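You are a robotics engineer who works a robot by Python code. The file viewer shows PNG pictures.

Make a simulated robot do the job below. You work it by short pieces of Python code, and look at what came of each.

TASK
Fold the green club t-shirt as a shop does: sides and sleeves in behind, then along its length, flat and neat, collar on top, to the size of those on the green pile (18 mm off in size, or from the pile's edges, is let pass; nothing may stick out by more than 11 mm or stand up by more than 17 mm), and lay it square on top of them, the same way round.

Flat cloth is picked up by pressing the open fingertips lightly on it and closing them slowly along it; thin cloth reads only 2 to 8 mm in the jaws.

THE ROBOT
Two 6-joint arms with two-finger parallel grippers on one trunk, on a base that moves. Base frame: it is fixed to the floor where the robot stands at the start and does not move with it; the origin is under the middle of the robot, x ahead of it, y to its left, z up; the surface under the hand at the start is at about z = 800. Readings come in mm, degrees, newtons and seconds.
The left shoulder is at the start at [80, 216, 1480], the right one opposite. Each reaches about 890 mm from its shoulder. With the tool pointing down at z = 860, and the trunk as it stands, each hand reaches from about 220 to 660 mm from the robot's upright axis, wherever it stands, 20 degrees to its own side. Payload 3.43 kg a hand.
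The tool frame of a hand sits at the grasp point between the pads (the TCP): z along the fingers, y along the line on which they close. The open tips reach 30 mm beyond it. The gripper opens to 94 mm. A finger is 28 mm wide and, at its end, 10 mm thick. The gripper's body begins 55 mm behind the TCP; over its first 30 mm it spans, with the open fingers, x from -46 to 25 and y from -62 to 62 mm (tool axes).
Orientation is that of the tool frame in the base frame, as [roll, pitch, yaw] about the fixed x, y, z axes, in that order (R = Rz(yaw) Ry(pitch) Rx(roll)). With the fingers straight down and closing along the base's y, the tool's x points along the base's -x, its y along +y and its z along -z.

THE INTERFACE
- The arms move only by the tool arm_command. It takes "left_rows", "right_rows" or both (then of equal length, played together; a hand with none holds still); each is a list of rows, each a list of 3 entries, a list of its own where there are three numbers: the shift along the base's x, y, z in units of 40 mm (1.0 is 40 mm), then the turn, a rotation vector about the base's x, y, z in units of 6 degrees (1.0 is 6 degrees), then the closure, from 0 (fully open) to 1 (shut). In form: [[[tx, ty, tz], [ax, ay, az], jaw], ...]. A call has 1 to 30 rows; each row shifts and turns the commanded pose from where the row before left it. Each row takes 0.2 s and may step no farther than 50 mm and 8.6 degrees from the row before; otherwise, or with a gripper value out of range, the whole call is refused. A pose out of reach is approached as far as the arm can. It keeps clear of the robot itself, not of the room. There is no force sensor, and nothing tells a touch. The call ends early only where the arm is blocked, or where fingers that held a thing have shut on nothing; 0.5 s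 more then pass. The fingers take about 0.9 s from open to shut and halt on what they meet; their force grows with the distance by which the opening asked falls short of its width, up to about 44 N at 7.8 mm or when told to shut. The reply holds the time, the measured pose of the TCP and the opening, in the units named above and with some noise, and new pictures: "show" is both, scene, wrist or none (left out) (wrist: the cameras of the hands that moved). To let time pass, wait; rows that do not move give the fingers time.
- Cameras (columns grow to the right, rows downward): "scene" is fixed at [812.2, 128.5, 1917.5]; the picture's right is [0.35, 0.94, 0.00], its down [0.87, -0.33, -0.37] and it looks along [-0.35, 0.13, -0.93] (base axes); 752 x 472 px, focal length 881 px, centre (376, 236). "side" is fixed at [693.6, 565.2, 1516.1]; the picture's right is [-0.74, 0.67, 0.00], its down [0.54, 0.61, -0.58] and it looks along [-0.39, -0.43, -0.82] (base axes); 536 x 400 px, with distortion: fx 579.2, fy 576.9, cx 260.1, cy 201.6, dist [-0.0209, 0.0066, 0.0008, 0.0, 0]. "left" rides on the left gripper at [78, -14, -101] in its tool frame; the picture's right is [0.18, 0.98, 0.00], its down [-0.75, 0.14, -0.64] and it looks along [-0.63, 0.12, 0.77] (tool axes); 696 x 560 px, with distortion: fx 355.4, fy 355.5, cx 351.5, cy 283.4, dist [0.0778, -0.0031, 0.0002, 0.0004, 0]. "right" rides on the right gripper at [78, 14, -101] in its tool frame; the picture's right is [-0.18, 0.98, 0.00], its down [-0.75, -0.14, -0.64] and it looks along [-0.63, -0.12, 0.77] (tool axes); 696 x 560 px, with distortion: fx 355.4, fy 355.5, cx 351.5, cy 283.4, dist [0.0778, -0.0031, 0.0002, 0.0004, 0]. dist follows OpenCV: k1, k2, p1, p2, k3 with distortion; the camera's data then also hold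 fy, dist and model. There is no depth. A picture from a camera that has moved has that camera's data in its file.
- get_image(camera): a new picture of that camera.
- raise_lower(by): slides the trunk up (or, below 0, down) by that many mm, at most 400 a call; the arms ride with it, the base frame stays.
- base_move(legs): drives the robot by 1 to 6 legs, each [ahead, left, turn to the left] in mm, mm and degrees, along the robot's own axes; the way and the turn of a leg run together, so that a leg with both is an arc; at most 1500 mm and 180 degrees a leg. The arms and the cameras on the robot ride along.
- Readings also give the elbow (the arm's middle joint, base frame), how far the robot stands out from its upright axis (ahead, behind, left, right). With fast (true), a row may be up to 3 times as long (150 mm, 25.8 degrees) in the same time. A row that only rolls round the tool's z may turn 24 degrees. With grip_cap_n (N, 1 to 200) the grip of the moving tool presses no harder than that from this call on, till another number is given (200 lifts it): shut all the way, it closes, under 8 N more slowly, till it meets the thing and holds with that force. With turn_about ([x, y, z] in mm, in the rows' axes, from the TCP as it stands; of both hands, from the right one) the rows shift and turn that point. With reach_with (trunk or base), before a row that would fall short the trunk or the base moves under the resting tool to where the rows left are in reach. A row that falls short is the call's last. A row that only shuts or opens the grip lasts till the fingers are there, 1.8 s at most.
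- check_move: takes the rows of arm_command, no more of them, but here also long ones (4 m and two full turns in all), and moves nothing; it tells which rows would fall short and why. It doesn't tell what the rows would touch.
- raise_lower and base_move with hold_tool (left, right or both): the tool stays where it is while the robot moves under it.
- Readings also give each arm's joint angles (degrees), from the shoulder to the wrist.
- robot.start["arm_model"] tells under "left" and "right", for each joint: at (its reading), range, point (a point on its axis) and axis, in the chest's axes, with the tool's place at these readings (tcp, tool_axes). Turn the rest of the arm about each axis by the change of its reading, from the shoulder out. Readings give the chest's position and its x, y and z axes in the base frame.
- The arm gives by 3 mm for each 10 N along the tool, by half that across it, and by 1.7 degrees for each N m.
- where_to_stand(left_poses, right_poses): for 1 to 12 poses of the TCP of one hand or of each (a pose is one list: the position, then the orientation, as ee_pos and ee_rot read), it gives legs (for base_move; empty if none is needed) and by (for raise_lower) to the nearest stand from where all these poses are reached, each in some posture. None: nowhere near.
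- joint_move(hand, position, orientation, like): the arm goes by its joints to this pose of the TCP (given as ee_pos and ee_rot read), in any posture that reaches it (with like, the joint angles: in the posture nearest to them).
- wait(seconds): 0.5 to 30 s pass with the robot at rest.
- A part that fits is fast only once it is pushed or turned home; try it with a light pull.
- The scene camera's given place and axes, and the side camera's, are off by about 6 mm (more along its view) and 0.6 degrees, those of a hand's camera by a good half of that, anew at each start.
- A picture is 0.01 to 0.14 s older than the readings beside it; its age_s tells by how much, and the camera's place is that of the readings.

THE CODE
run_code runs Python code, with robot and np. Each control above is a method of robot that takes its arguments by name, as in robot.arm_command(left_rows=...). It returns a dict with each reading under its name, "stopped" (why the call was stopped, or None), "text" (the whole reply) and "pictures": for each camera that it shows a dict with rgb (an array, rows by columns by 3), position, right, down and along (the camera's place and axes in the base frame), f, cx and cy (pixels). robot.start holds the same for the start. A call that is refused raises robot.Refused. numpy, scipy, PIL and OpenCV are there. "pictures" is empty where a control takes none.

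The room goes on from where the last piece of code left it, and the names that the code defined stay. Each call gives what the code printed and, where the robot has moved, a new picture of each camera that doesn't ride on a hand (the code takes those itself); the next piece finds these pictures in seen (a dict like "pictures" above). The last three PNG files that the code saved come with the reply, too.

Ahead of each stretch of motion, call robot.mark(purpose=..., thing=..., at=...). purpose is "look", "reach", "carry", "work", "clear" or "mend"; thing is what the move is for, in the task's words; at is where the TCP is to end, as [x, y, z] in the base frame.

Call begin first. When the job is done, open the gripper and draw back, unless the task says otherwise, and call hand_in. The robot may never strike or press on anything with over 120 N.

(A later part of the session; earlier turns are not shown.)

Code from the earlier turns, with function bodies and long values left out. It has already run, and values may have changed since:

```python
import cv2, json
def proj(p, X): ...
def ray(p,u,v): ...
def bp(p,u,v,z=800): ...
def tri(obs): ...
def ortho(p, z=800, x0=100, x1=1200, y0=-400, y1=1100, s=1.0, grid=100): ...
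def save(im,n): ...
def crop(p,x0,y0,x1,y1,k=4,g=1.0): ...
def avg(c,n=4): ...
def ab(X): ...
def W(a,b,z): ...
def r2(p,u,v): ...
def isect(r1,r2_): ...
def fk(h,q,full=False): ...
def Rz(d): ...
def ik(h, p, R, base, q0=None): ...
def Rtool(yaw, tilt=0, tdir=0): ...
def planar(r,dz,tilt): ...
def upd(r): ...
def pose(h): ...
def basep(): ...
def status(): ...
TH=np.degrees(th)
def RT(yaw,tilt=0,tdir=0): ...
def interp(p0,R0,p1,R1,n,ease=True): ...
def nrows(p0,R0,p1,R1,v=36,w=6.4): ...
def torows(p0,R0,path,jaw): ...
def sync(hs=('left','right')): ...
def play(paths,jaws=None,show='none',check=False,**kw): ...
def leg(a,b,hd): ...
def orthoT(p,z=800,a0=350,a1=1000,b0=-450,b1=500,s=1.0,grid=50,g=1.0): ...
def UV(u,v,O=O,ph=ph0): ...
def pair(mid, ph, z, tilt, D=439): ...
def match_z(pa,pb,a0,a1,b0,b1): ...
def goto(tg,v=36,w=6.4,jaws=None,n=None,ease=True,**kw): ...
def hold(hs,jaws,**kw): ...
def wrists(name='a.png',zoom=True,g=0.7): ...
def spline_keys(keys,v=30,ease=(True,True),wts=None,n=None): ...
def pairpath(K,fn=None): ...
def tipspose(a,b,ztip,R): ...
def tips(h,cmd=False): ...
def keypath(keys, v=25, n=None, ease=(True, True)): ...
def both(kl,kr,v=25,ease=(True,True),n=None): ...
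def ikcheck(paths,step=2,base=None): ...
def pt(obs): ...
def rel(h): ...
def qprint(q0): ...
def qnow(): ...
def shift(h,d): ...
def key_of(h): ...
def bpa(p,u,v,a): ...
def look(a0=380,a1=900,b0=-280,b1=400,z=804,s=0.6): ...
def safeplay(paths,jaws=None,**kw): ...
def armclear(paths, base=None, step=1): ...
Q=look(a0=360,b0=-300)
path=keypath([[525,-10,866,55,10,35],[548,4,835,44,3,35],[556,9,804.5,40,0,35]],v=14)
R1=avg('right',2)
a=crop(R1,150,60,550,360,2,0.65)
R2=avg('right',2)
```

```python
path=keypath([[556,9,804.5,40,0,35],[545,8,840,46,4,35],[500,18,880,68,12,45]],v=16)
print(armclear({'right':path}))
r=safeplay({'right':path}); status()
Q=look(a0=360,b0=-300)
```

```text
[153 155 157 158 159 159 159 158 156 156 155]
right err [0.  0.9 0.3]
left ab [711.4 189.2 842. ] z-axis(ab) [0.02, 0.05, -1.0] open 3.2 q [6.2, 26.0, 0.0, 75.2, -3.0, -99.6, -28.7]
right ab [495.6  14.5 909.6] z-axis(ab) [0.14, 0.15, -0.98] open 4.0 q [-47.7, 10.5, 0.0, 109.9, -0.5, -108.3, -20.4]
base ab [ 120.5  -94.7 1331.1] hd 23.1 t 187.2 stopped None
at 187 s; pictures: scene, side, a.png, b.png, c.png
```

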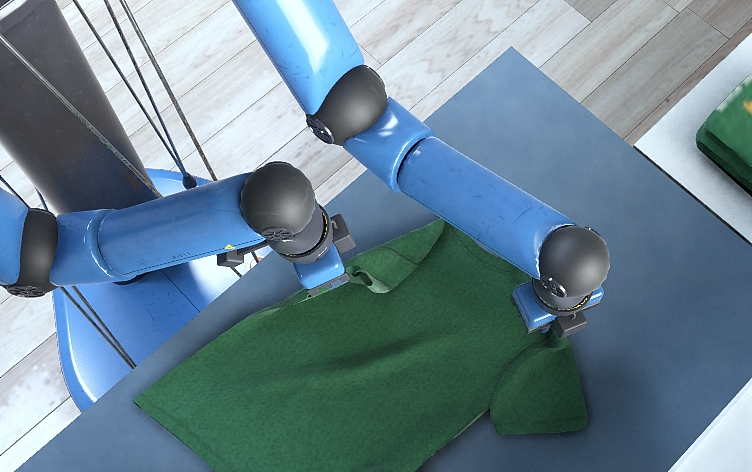

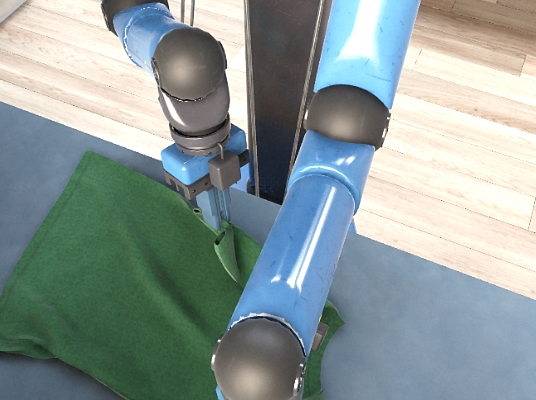

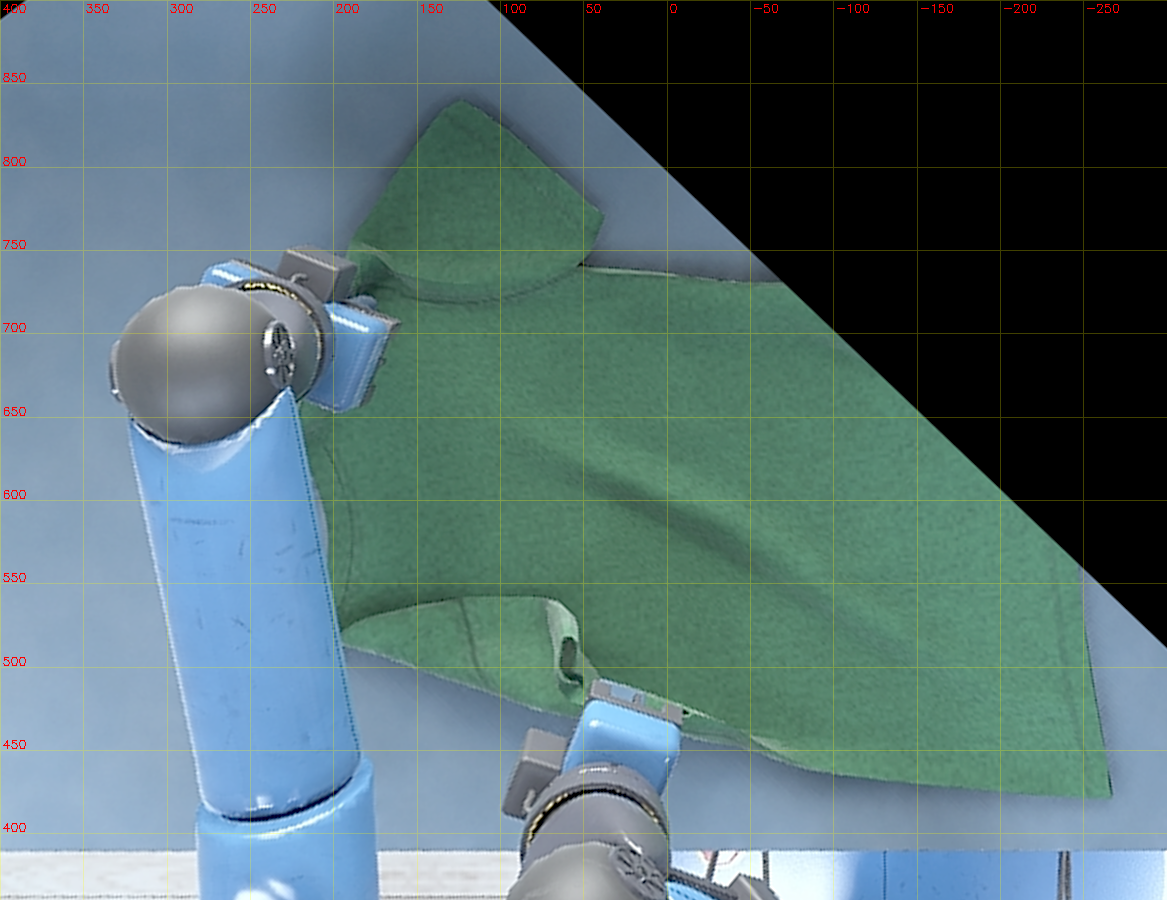

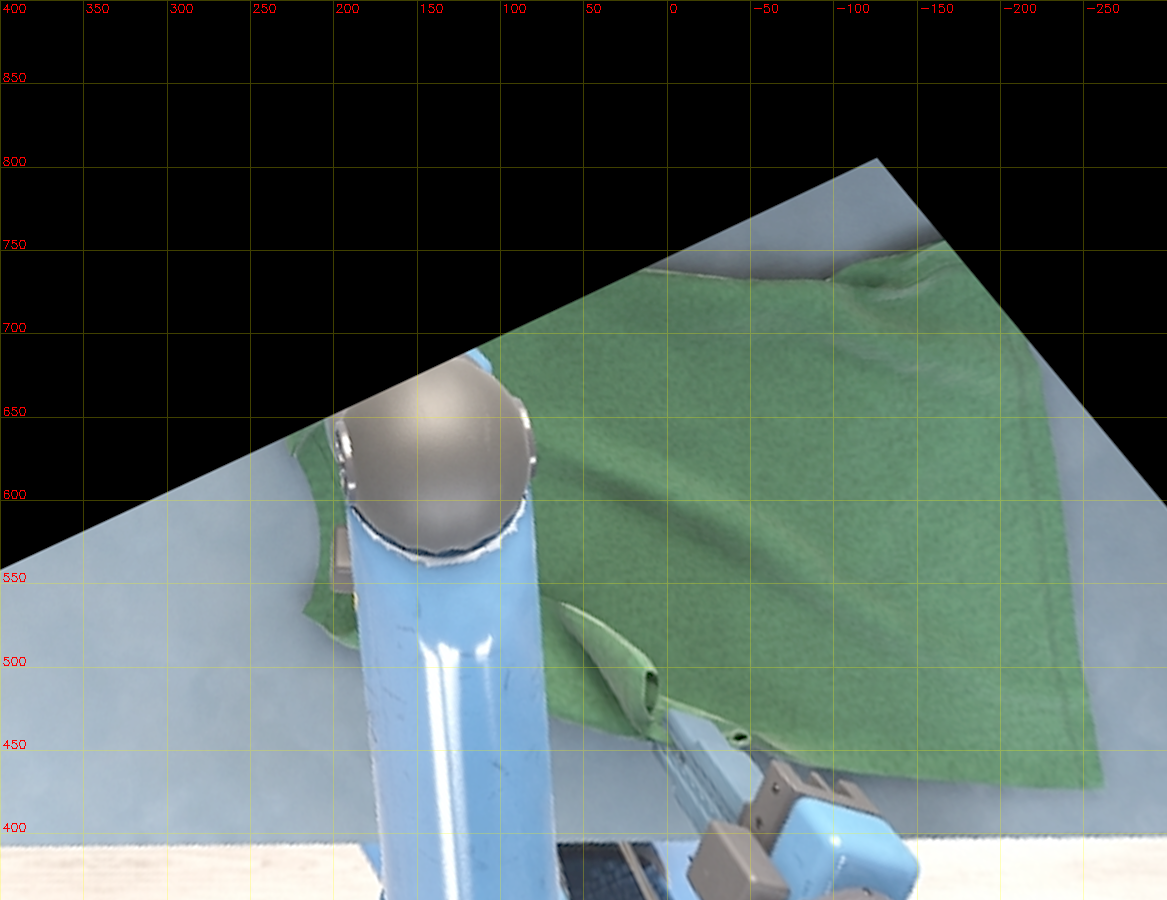

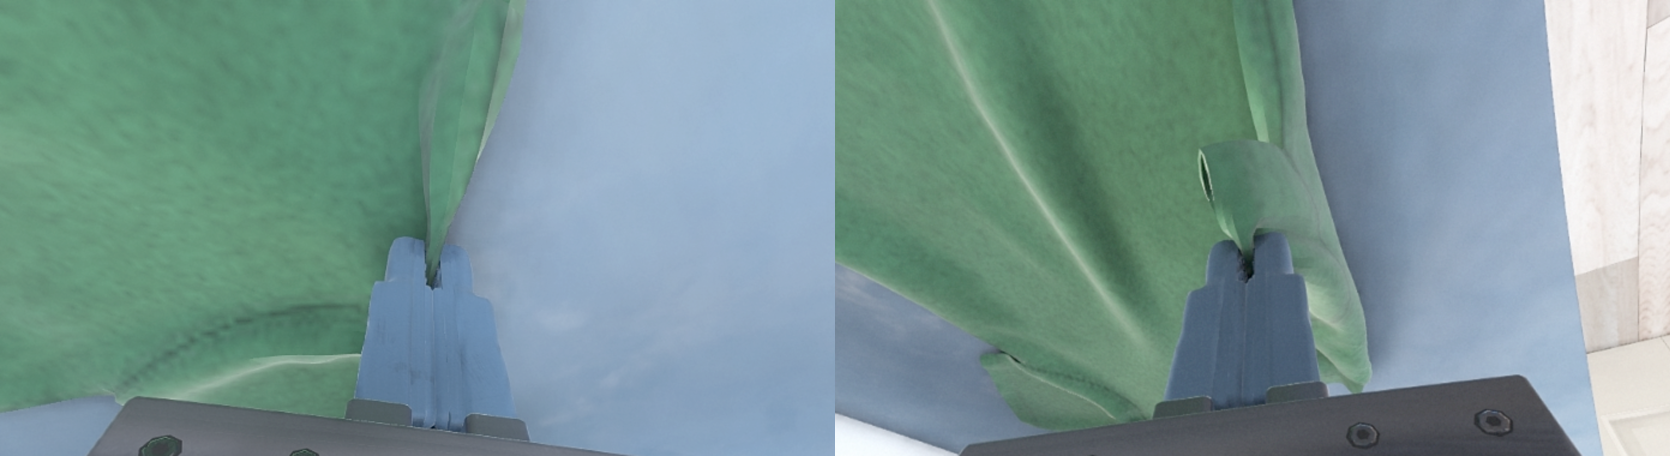

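```python
kl=[[712,190,812,-22,3,66],[735,194,820,-22,3,30],[778,200,822,-22,6,10]]
kr=[[500,18,880,68,12,45],[430,38,872,98,15,50],[385,52,838,118,14,45]]
paths=both(kl,kr,v=14); print(armclear(paths))
r=safeplay(paths); status(); print(np.linalg.norm(tips('left')-tips('right')))
Q=look(a0=340,a1=950,b0=-300)
```

```text
n 13 dist [284.1 290.2 299.6 310.1 321.2 332.9 344.9 357.5 371.4 386.5 402.6 414.3 420.2]
[154 152 150 147 145 142 140 140 142 144 146 148 150]
NOT PLAYED: right hand would fall short: row 8, 9, 10, 11, 12, 13 (row 8: the arm would meet the robot's body; short by 11.0 mm and 4.0 degrees; no clear posture reaches the last pose from here; it does with the base 0.0 mm ahead and 100.0 to the left; it does with the tool turned by [9.0, 11.0, 3.0] degrees about the base axes; with reach_with the robot looks for a place from which the rows are in reach)
left maxerr 0.0 qmin [  6.4  25.9   0.   61.2  -2.5 -99.6 -29.7] qmax [  7.5  35.2   0.   75.4  -0.2 -90.5 -29. ]
right maxerr 0.0 qmin [ -65.8    1.7    0.   110.4   -5.  -108.1  -53.6] qmax [ -48.4   10.     0.   115.9   -0.6 -100.9  -21.6]
Traceback (most recent call last):
  File "code61", line 5, in <module>
    r=safeplay(paths); status(); print(np.linalg.norm(tips('left')-tips('right')))
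  File "code48", line 7, in safeplay
    print('NOT PLAYED:',t); ikcheck(paths,1); raise RuntimeError('out of reach')
                                              ^^^^^^^^^^^^^^^^^^^^^^^^^^^^^^^^^^
RuntimeError: out of reach
at 187 s; pictures: scene, side
```

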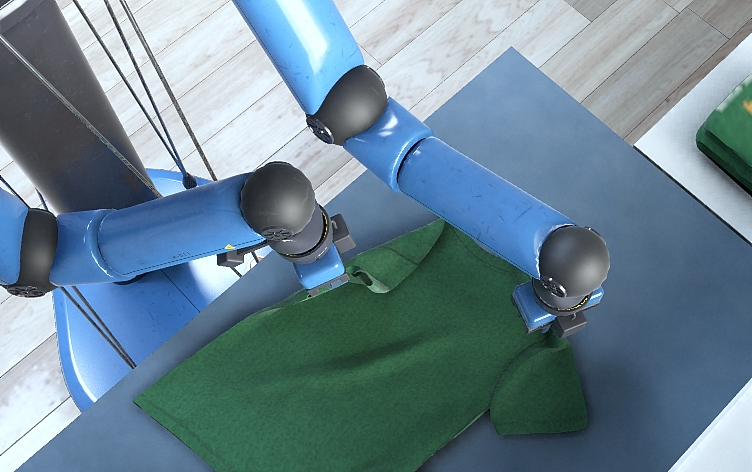

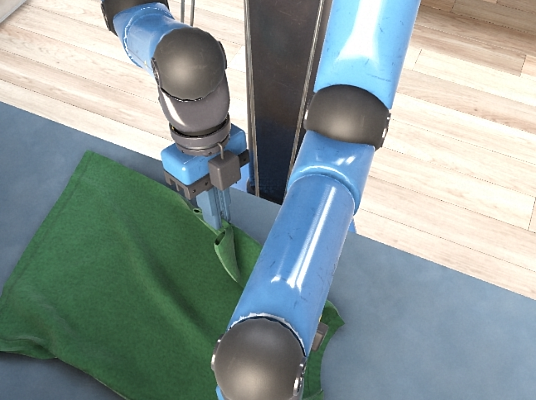

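```python
r=upd(robot.base_move(legs=[leg(120,15,TH)],hold_tool='both')); sync(); status()
kl[0]=[*tips('left'),-22,3,66]; kr[0]=[*tips('right'),68,12,45]
paths=both(kl,kr,v=14); print(armclear(paths))
r=safeplay(paths); status(); print(np.linalg.norm(tips('left')-tips('right')))
Q=look(a0=340,a1=950,b0=-300)
```

```text
left ab [711.2 189.6 842. ] z-axis(ab) [0.03, 0.05, -1.0] open 3.2 q [-5.9, 25.7, 0.0, 75.7, -2.9, -100.1, -16.7]
right ab [495.7  14.6 909.3] z-axis(ab) [0.15, 0.15, -0.98] open 4.0 q [-34.6, -0.1, 0.0, 123.0, 2.5, -111.0, -32.1]
base ab [ 119.    11.6 1331.1] hd 23.1 t 190.2 stopped None
n 13 dist [284.  290.1 299.6 310.1 321.2 332.9 345.  357.6 371.5 386.5 402.6 414.3 420.2]
[202 202 202 202 202 202 202 202 202 204 208 211 212]
left err [-1.9 -0.6 -0.5]
right err [1.6 1.5 0.3]
left ab [773.  198.8 851.3] z-axis(ab) [0.1, 0.02, -1.0] open 3.2 q [-3.8, 34.4, 0.0, 62.6, -1.3, -91.6, -18.2]
right ab [381.5  48.3 867.4] z-axis(ab) [0.18, 0.17, -0.97] open 4.2 q [-55.7, -13.3, 0.0, 127.5, -3.0, -100.0, -63.2]
base ab [ 119.    11.6 1331.1] hd 23.1 t 193.0 stopped None
415.79734967243706
at 193 s; pictures: scene, side, a.png, b.png, c.png
```

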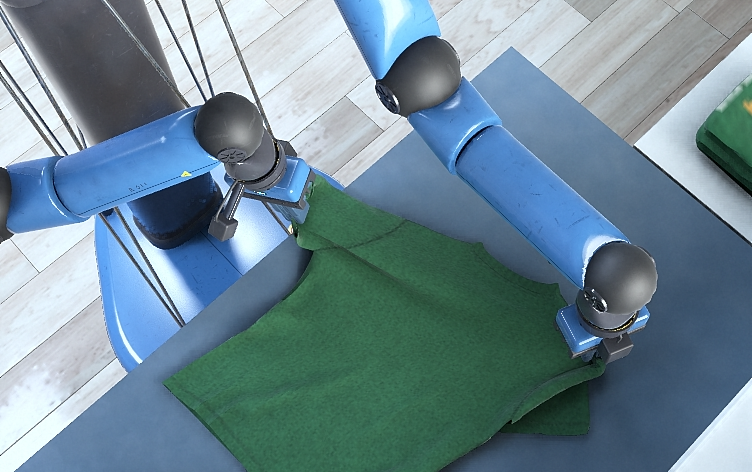

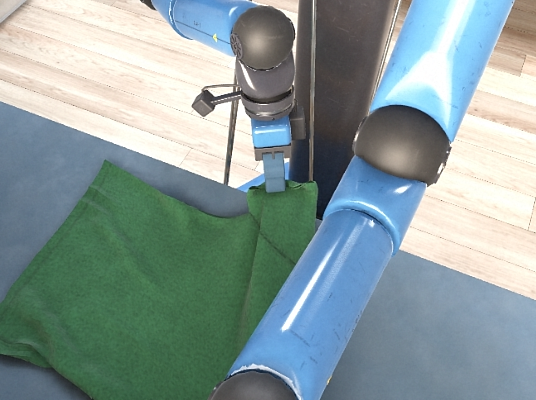

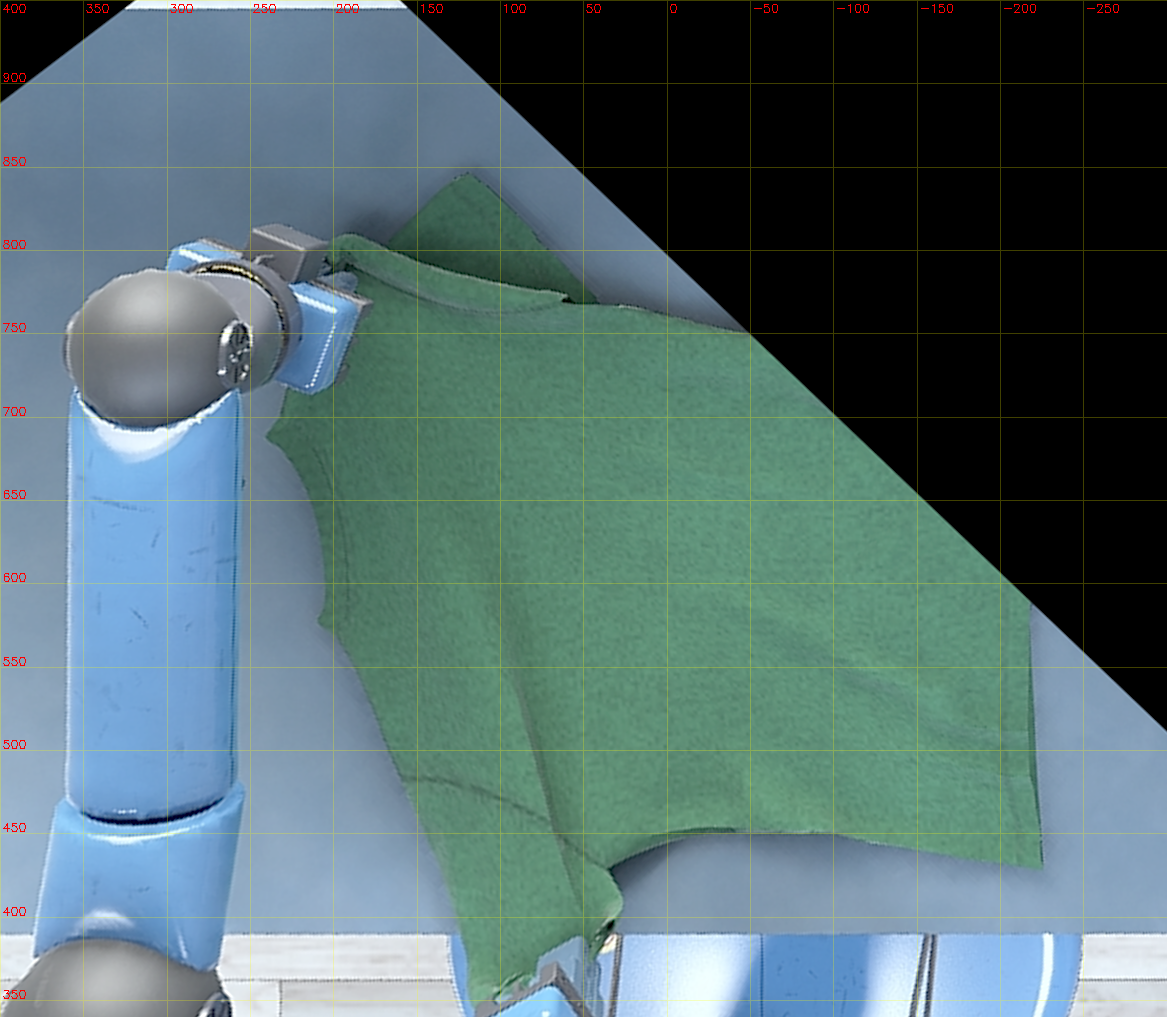

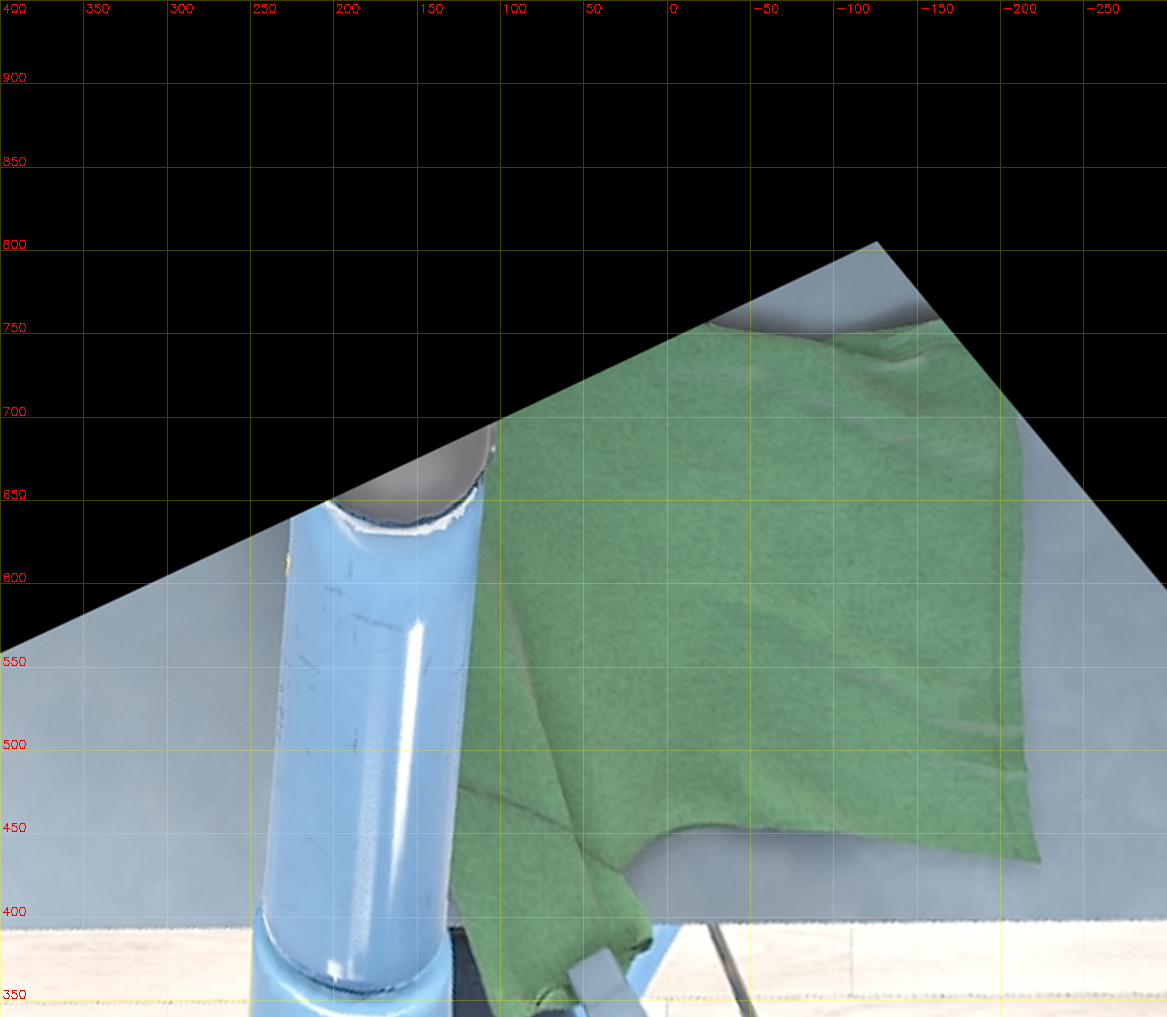

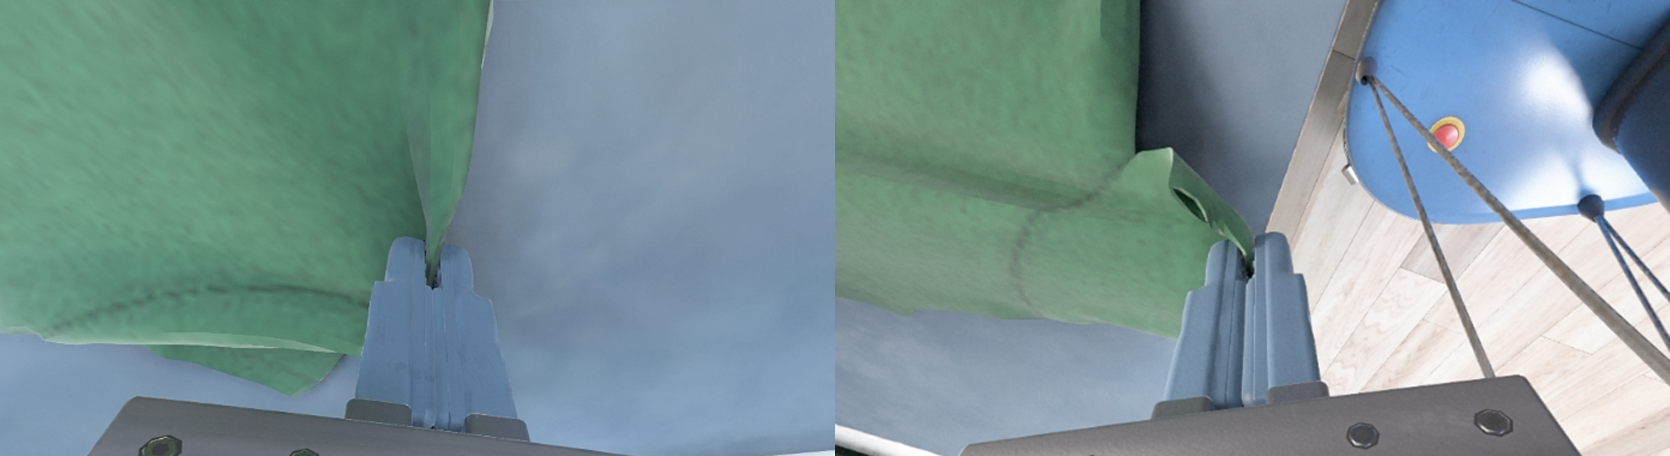

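```python
print(status())
```

```text
left ab [773.  198.8 851.3] z-axis(ab) [0.1, 0.02, -1.0] open 3.2 q [-3.8, 34.4, 0.0, 62.6, -1.3, -91.6, -18.2]
right ab [381.5  48.3 867.4] z-axis(ab) [0.18, 0.17, -0.97] open 4.2 q [-55.7, -13.3, 0.0, 127.5, -3.0, -100.0, -63.2]
base ab [ 119.    11.6 1331.1] hd 23.1 t 193.0 stopped None
None
at 193 s; pictures: none, as the robot has not moved
```

```python
Q=look(340,920,-320,380,804,0.6)
print(kl[-1],kr[-1],tips('left'),tips('right'))
```

```text
[778, 200, 822, -22, 6, 10] [385, 52, 838, 118, 14, 45] [775.9 199.3 821.4] [386.8  53.5 838.3]
at 193 s; pictures: a.png, b.png, c.png
```

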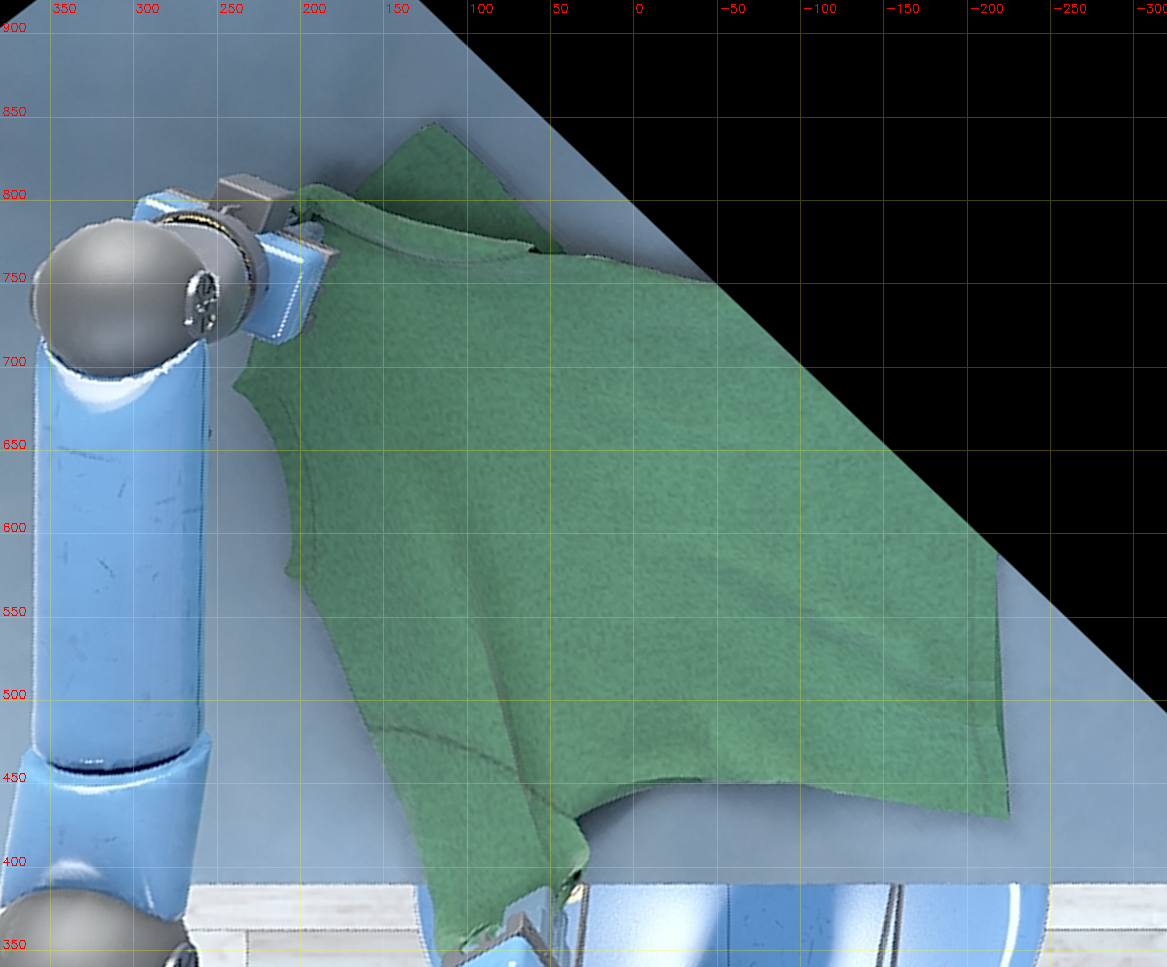

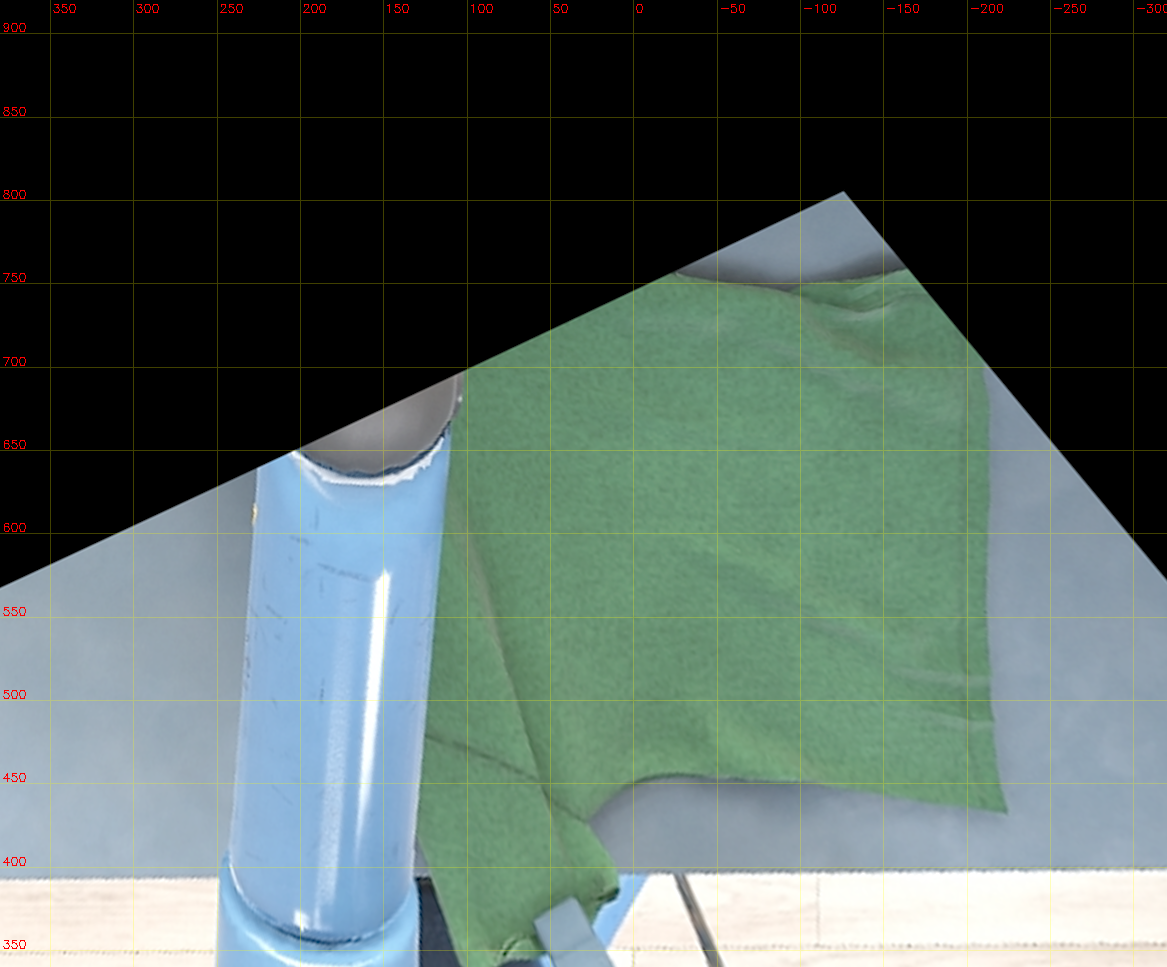

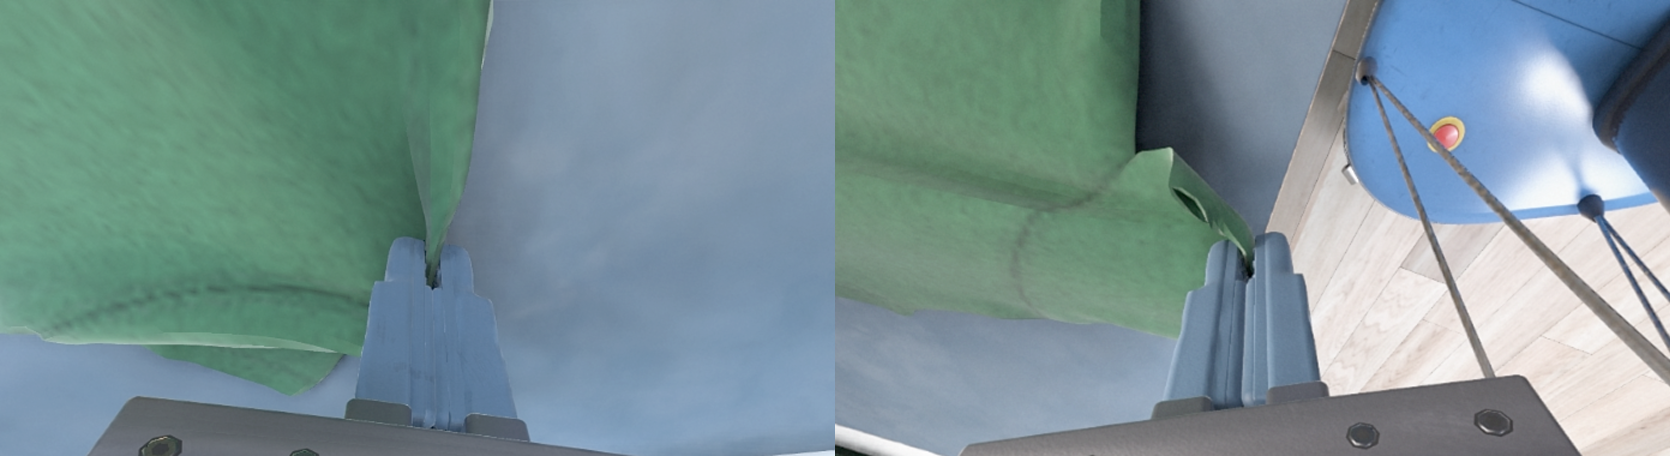

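```python
kl=[kl[-1],[780,212,822,-17,6,10],[782,226,812,-10,6,10]]
kr=[kr[-1],[384,100,832,117,12,45],[398,138,814,116,8,45]]
P=both(kl,kr,v=14); ikcheck(P); print(armclear(P))
robot.mark(purpose='mend',thing='green club t-shirt: lay it flat',at=[float(x) for x in P['right'][-1][0]])
safeplay(P); status()
Q=look(340,920,-320,380,804,0.6)
```

```text
n 8 dist [419.1 416.8 414.  411.6 407.8 401.7 396.6 394. ]
left maxerr 0.0 qmin [ -3.3  34.7   0.   59.1  -1.3 -91.  -18.5] qmax [ -0.7  35.4   0.   62.1  -1.1 -88.7  -9.5]
right maxerr 0.0 qmin [ -61.4  -12.     0.   107.8   -3.3 -102.7  -62. ] qmax [ -56.6    2.6    0.   126.3   -2.3 -100.7  -55.5]
[207 196 181 167 153 138 128 123]
NOT PLAYED: right hand would fall short: row 4, 5, 6 (row 4: the arm would meet the robot's body; short by 9.0 mm and 1.0 degrees; no clear posture reaches the last pose from here; it does with the base 0.0 mm ahead and 100.0 to the left; it does with the tool turned by [-1.0, 15.0, 2.0] degrees about the base axes; with reach_with the robot looks for a place from which the rows are in reach)
left maxerr 0.0 qmin [ -3.3  34.7   0.   59.1  -1.3 -91.  -18.5] qmax [ -0.7  35.4   0.   62.1  -1.1 -88.7  -9.5]
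right maxerr 0.0 qmin [ -61.4  -12.     0.   107.8   -3.3 -102.8  -62. ] qmax [ -56.6    2.6    0.   126.3   -2.3 -100.7  -55.5]
Traceback (most recent call last):
  File "code65", line 5, in <module>
    safeplay(P); status()
    ~~~~~~~~^^^
  File "code48", line 7, in safeplay
    print('NOT PLAYED:',t); ikcheck(paths,1); raise RuntimeError('out of reach')
                                              ^^^^^^^^^^^^^^^^^^^^^^^^^^^^^^^^^^
RuntimeError: out of reach
at 193 s; pictures: scene, side
```

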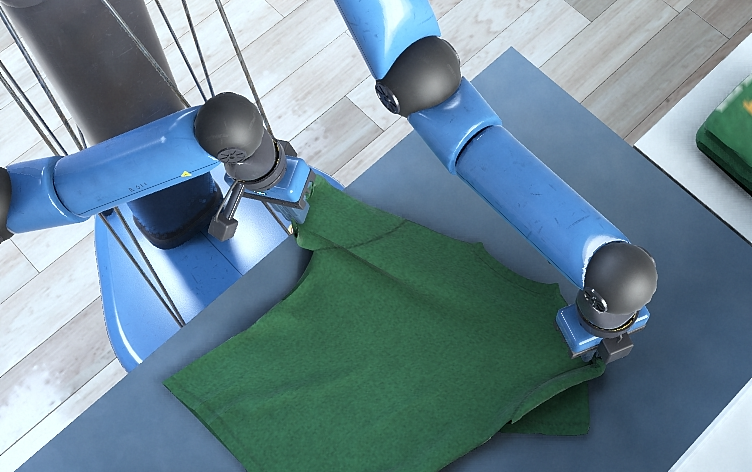

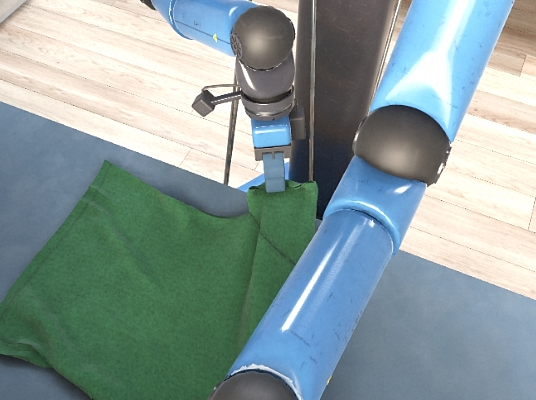

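```python
kl=[kl[0],[780,212,822,-17,6,10],[782,226,812,-10,6,10]]
kr=[kr[0],[384,98,832,117,20,80],[398,138,816,116,28,92]]
P=both(kl,kr,v=14); ikcheck(P); print(armclear(P))
robot.mark(purpose='mend',thing='green club t-shirt: lay it flat',at=[float(x) for x in P['right'][-1][0]])
safeplay(P); status()
Q=look(340,920,-320,380,804,0.6)
```

```text
n 8 dist [419.2 417.1 414.3 411.9 407.9 401.7 396.6 394. ]
left maxerr 0.0 qmin [ -3.2  34.7   0.   59.1  -1.3 -91.  -18.5] qmax [ -0.7  35.4   0.   62.1  -1.1 -88.7  -9.5]
right maxerr 0.0 qmin [-55.5 -12.7   0.  113.7  -1.3 -99.4 -65.1] qmax [-48.7  -6.9   0.  126.7  18.8 -85.8 -62.5]
[212 208 203 199 195 193 193 194]
left err [-0.4  0.3  0.5]
right err [-0.1  0.7 -0.2]
left ab [778.6 225.8 842.3] z-axis(ab) [0.1, 0.02, -0.99] open 3.2 q [-1.0, 35.1, 0.0, 59.9, -0.9, -89.0, -9.2]
right ab [398.4 124.7 842.3] z-axis(ab) [-0.02, 0.47, -0.88] open 4.0 q [-48.5, -7.4, 0.0, 114.2, 18.9, -85.9, -65.3]
base ab [ 119.    11.6 1331.1] hd 23.1 t 195.3 stopped None
at 195 s; pictures: scene, side, a.png, b.png, c.png
```

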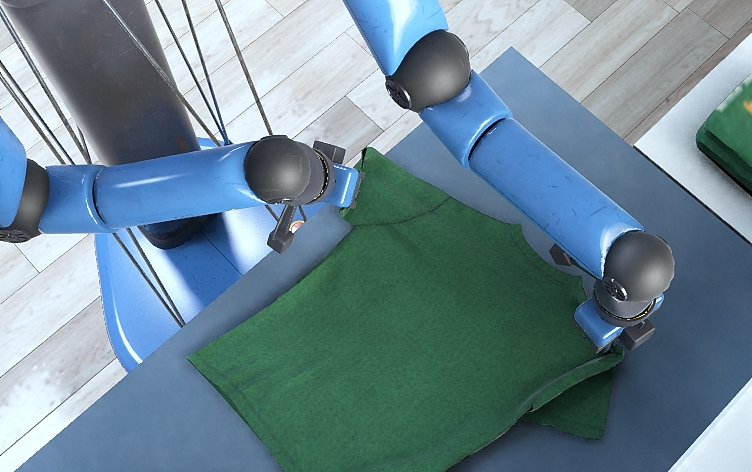

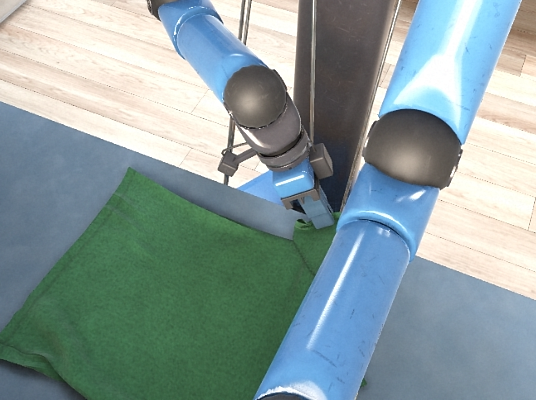

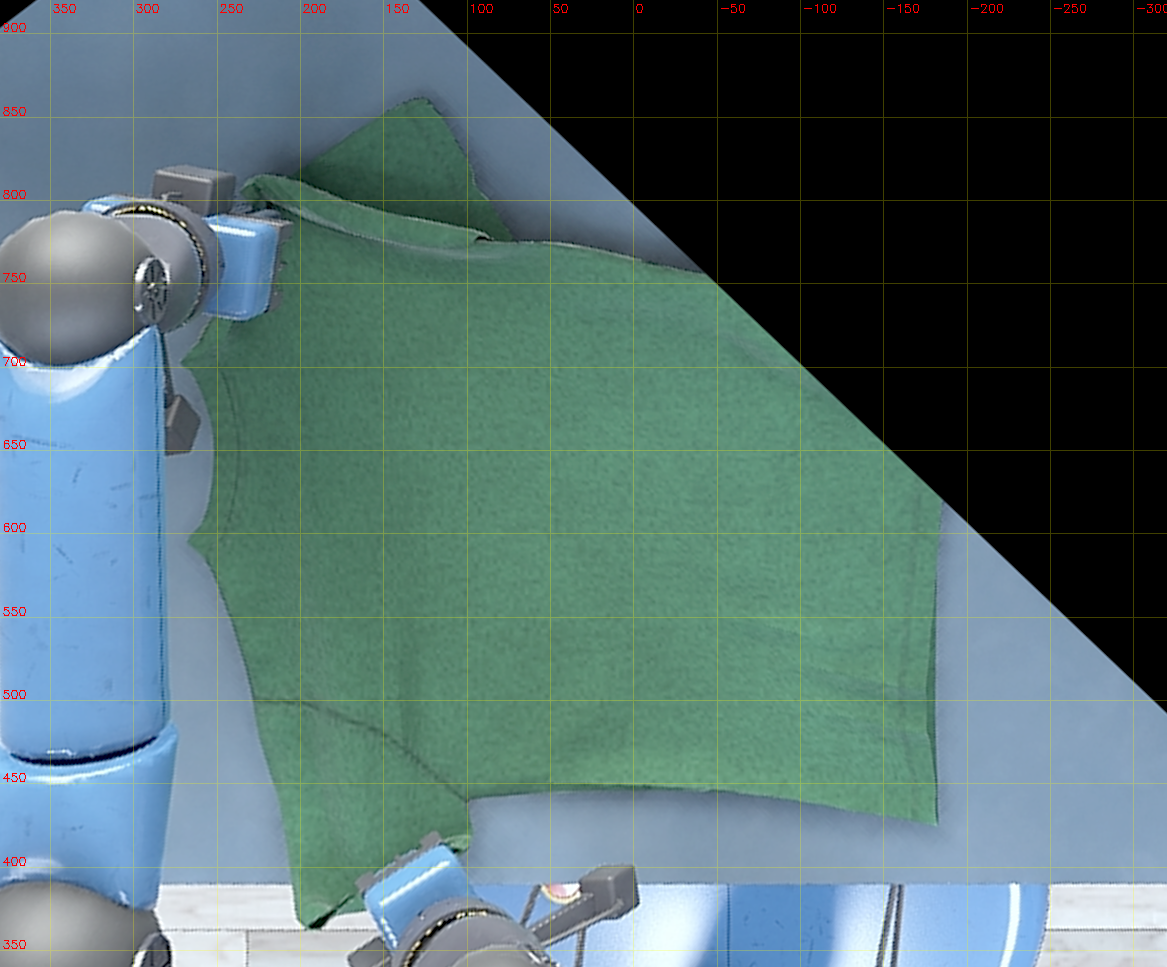

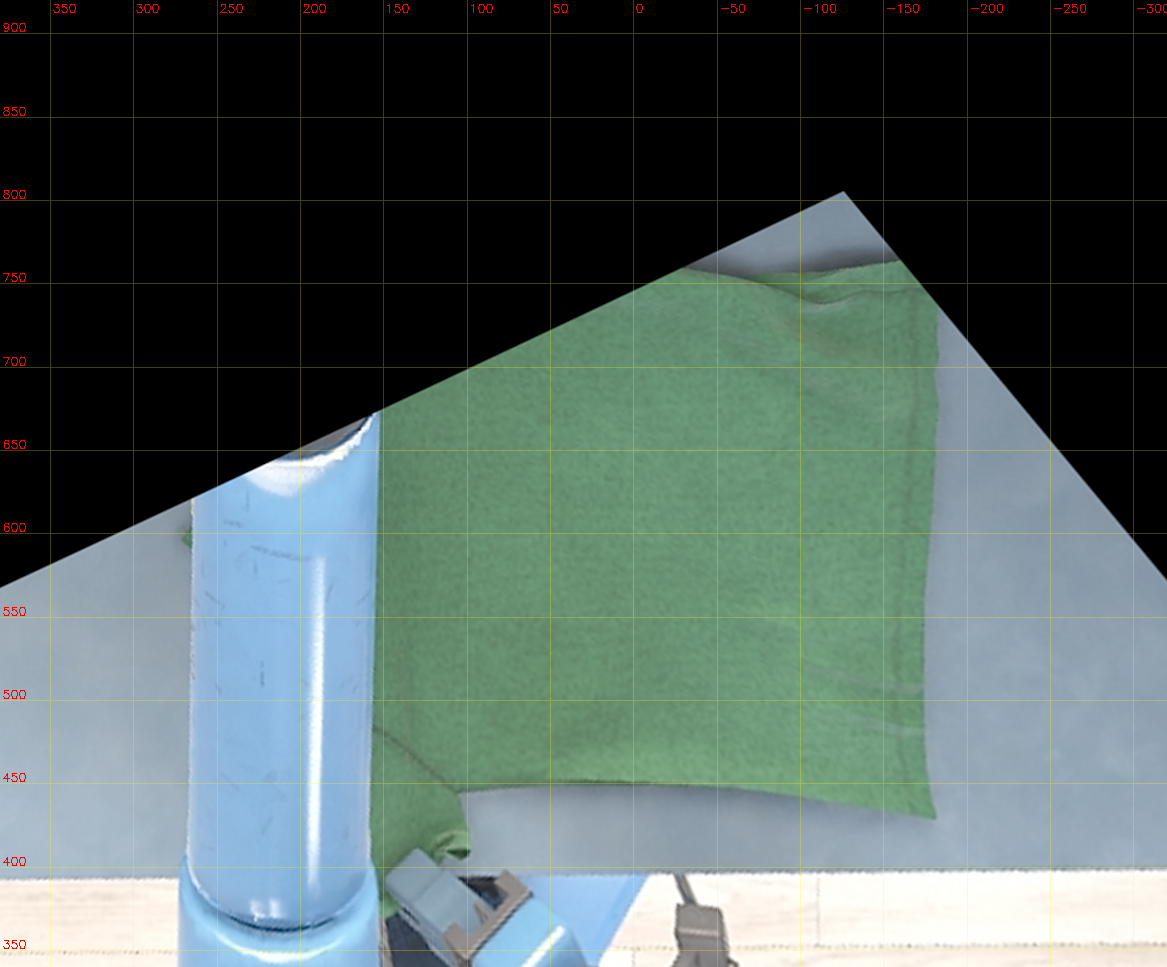

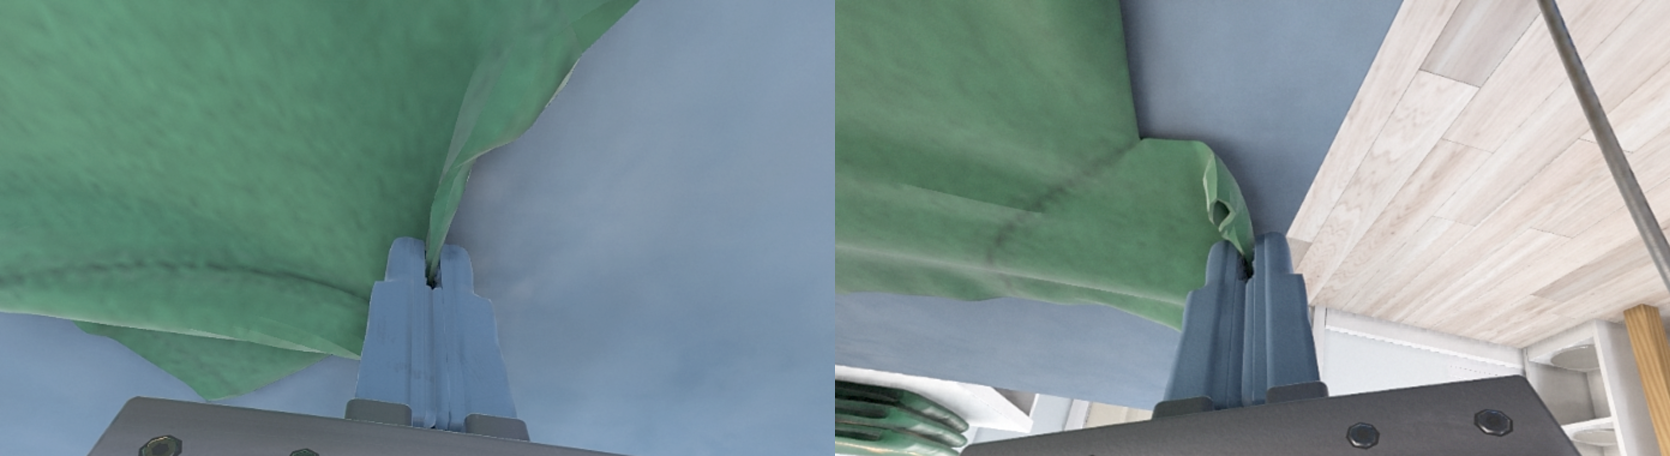

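```python
Q={c:avg(c,6) for c in ['scene','side','left','right']}
def enh(im,k=3):
    g=im.astype('f4'); L=g[...,1]; Lb=cv2.GaussianBlur(L,(0,0),1.5); m=cv2.GaussianBlur(L,(0,0),25)
    return np.clip(g+((Lb-m)*k)[...,None],0,255).astype('u1')
save(crop(Q['side'],0,150,330,400,4,0.7),'a.png')
save(crop(Q['scene'],170,130,640,472,3,0.65),'b.png')
save(np.hstack([crop(Q[c],0,0,696,400,1.3,0.7) for c in ['left','right']]),'c.png')
```

```text
at 195 s; pictures: a.png, b.png, c.png
```

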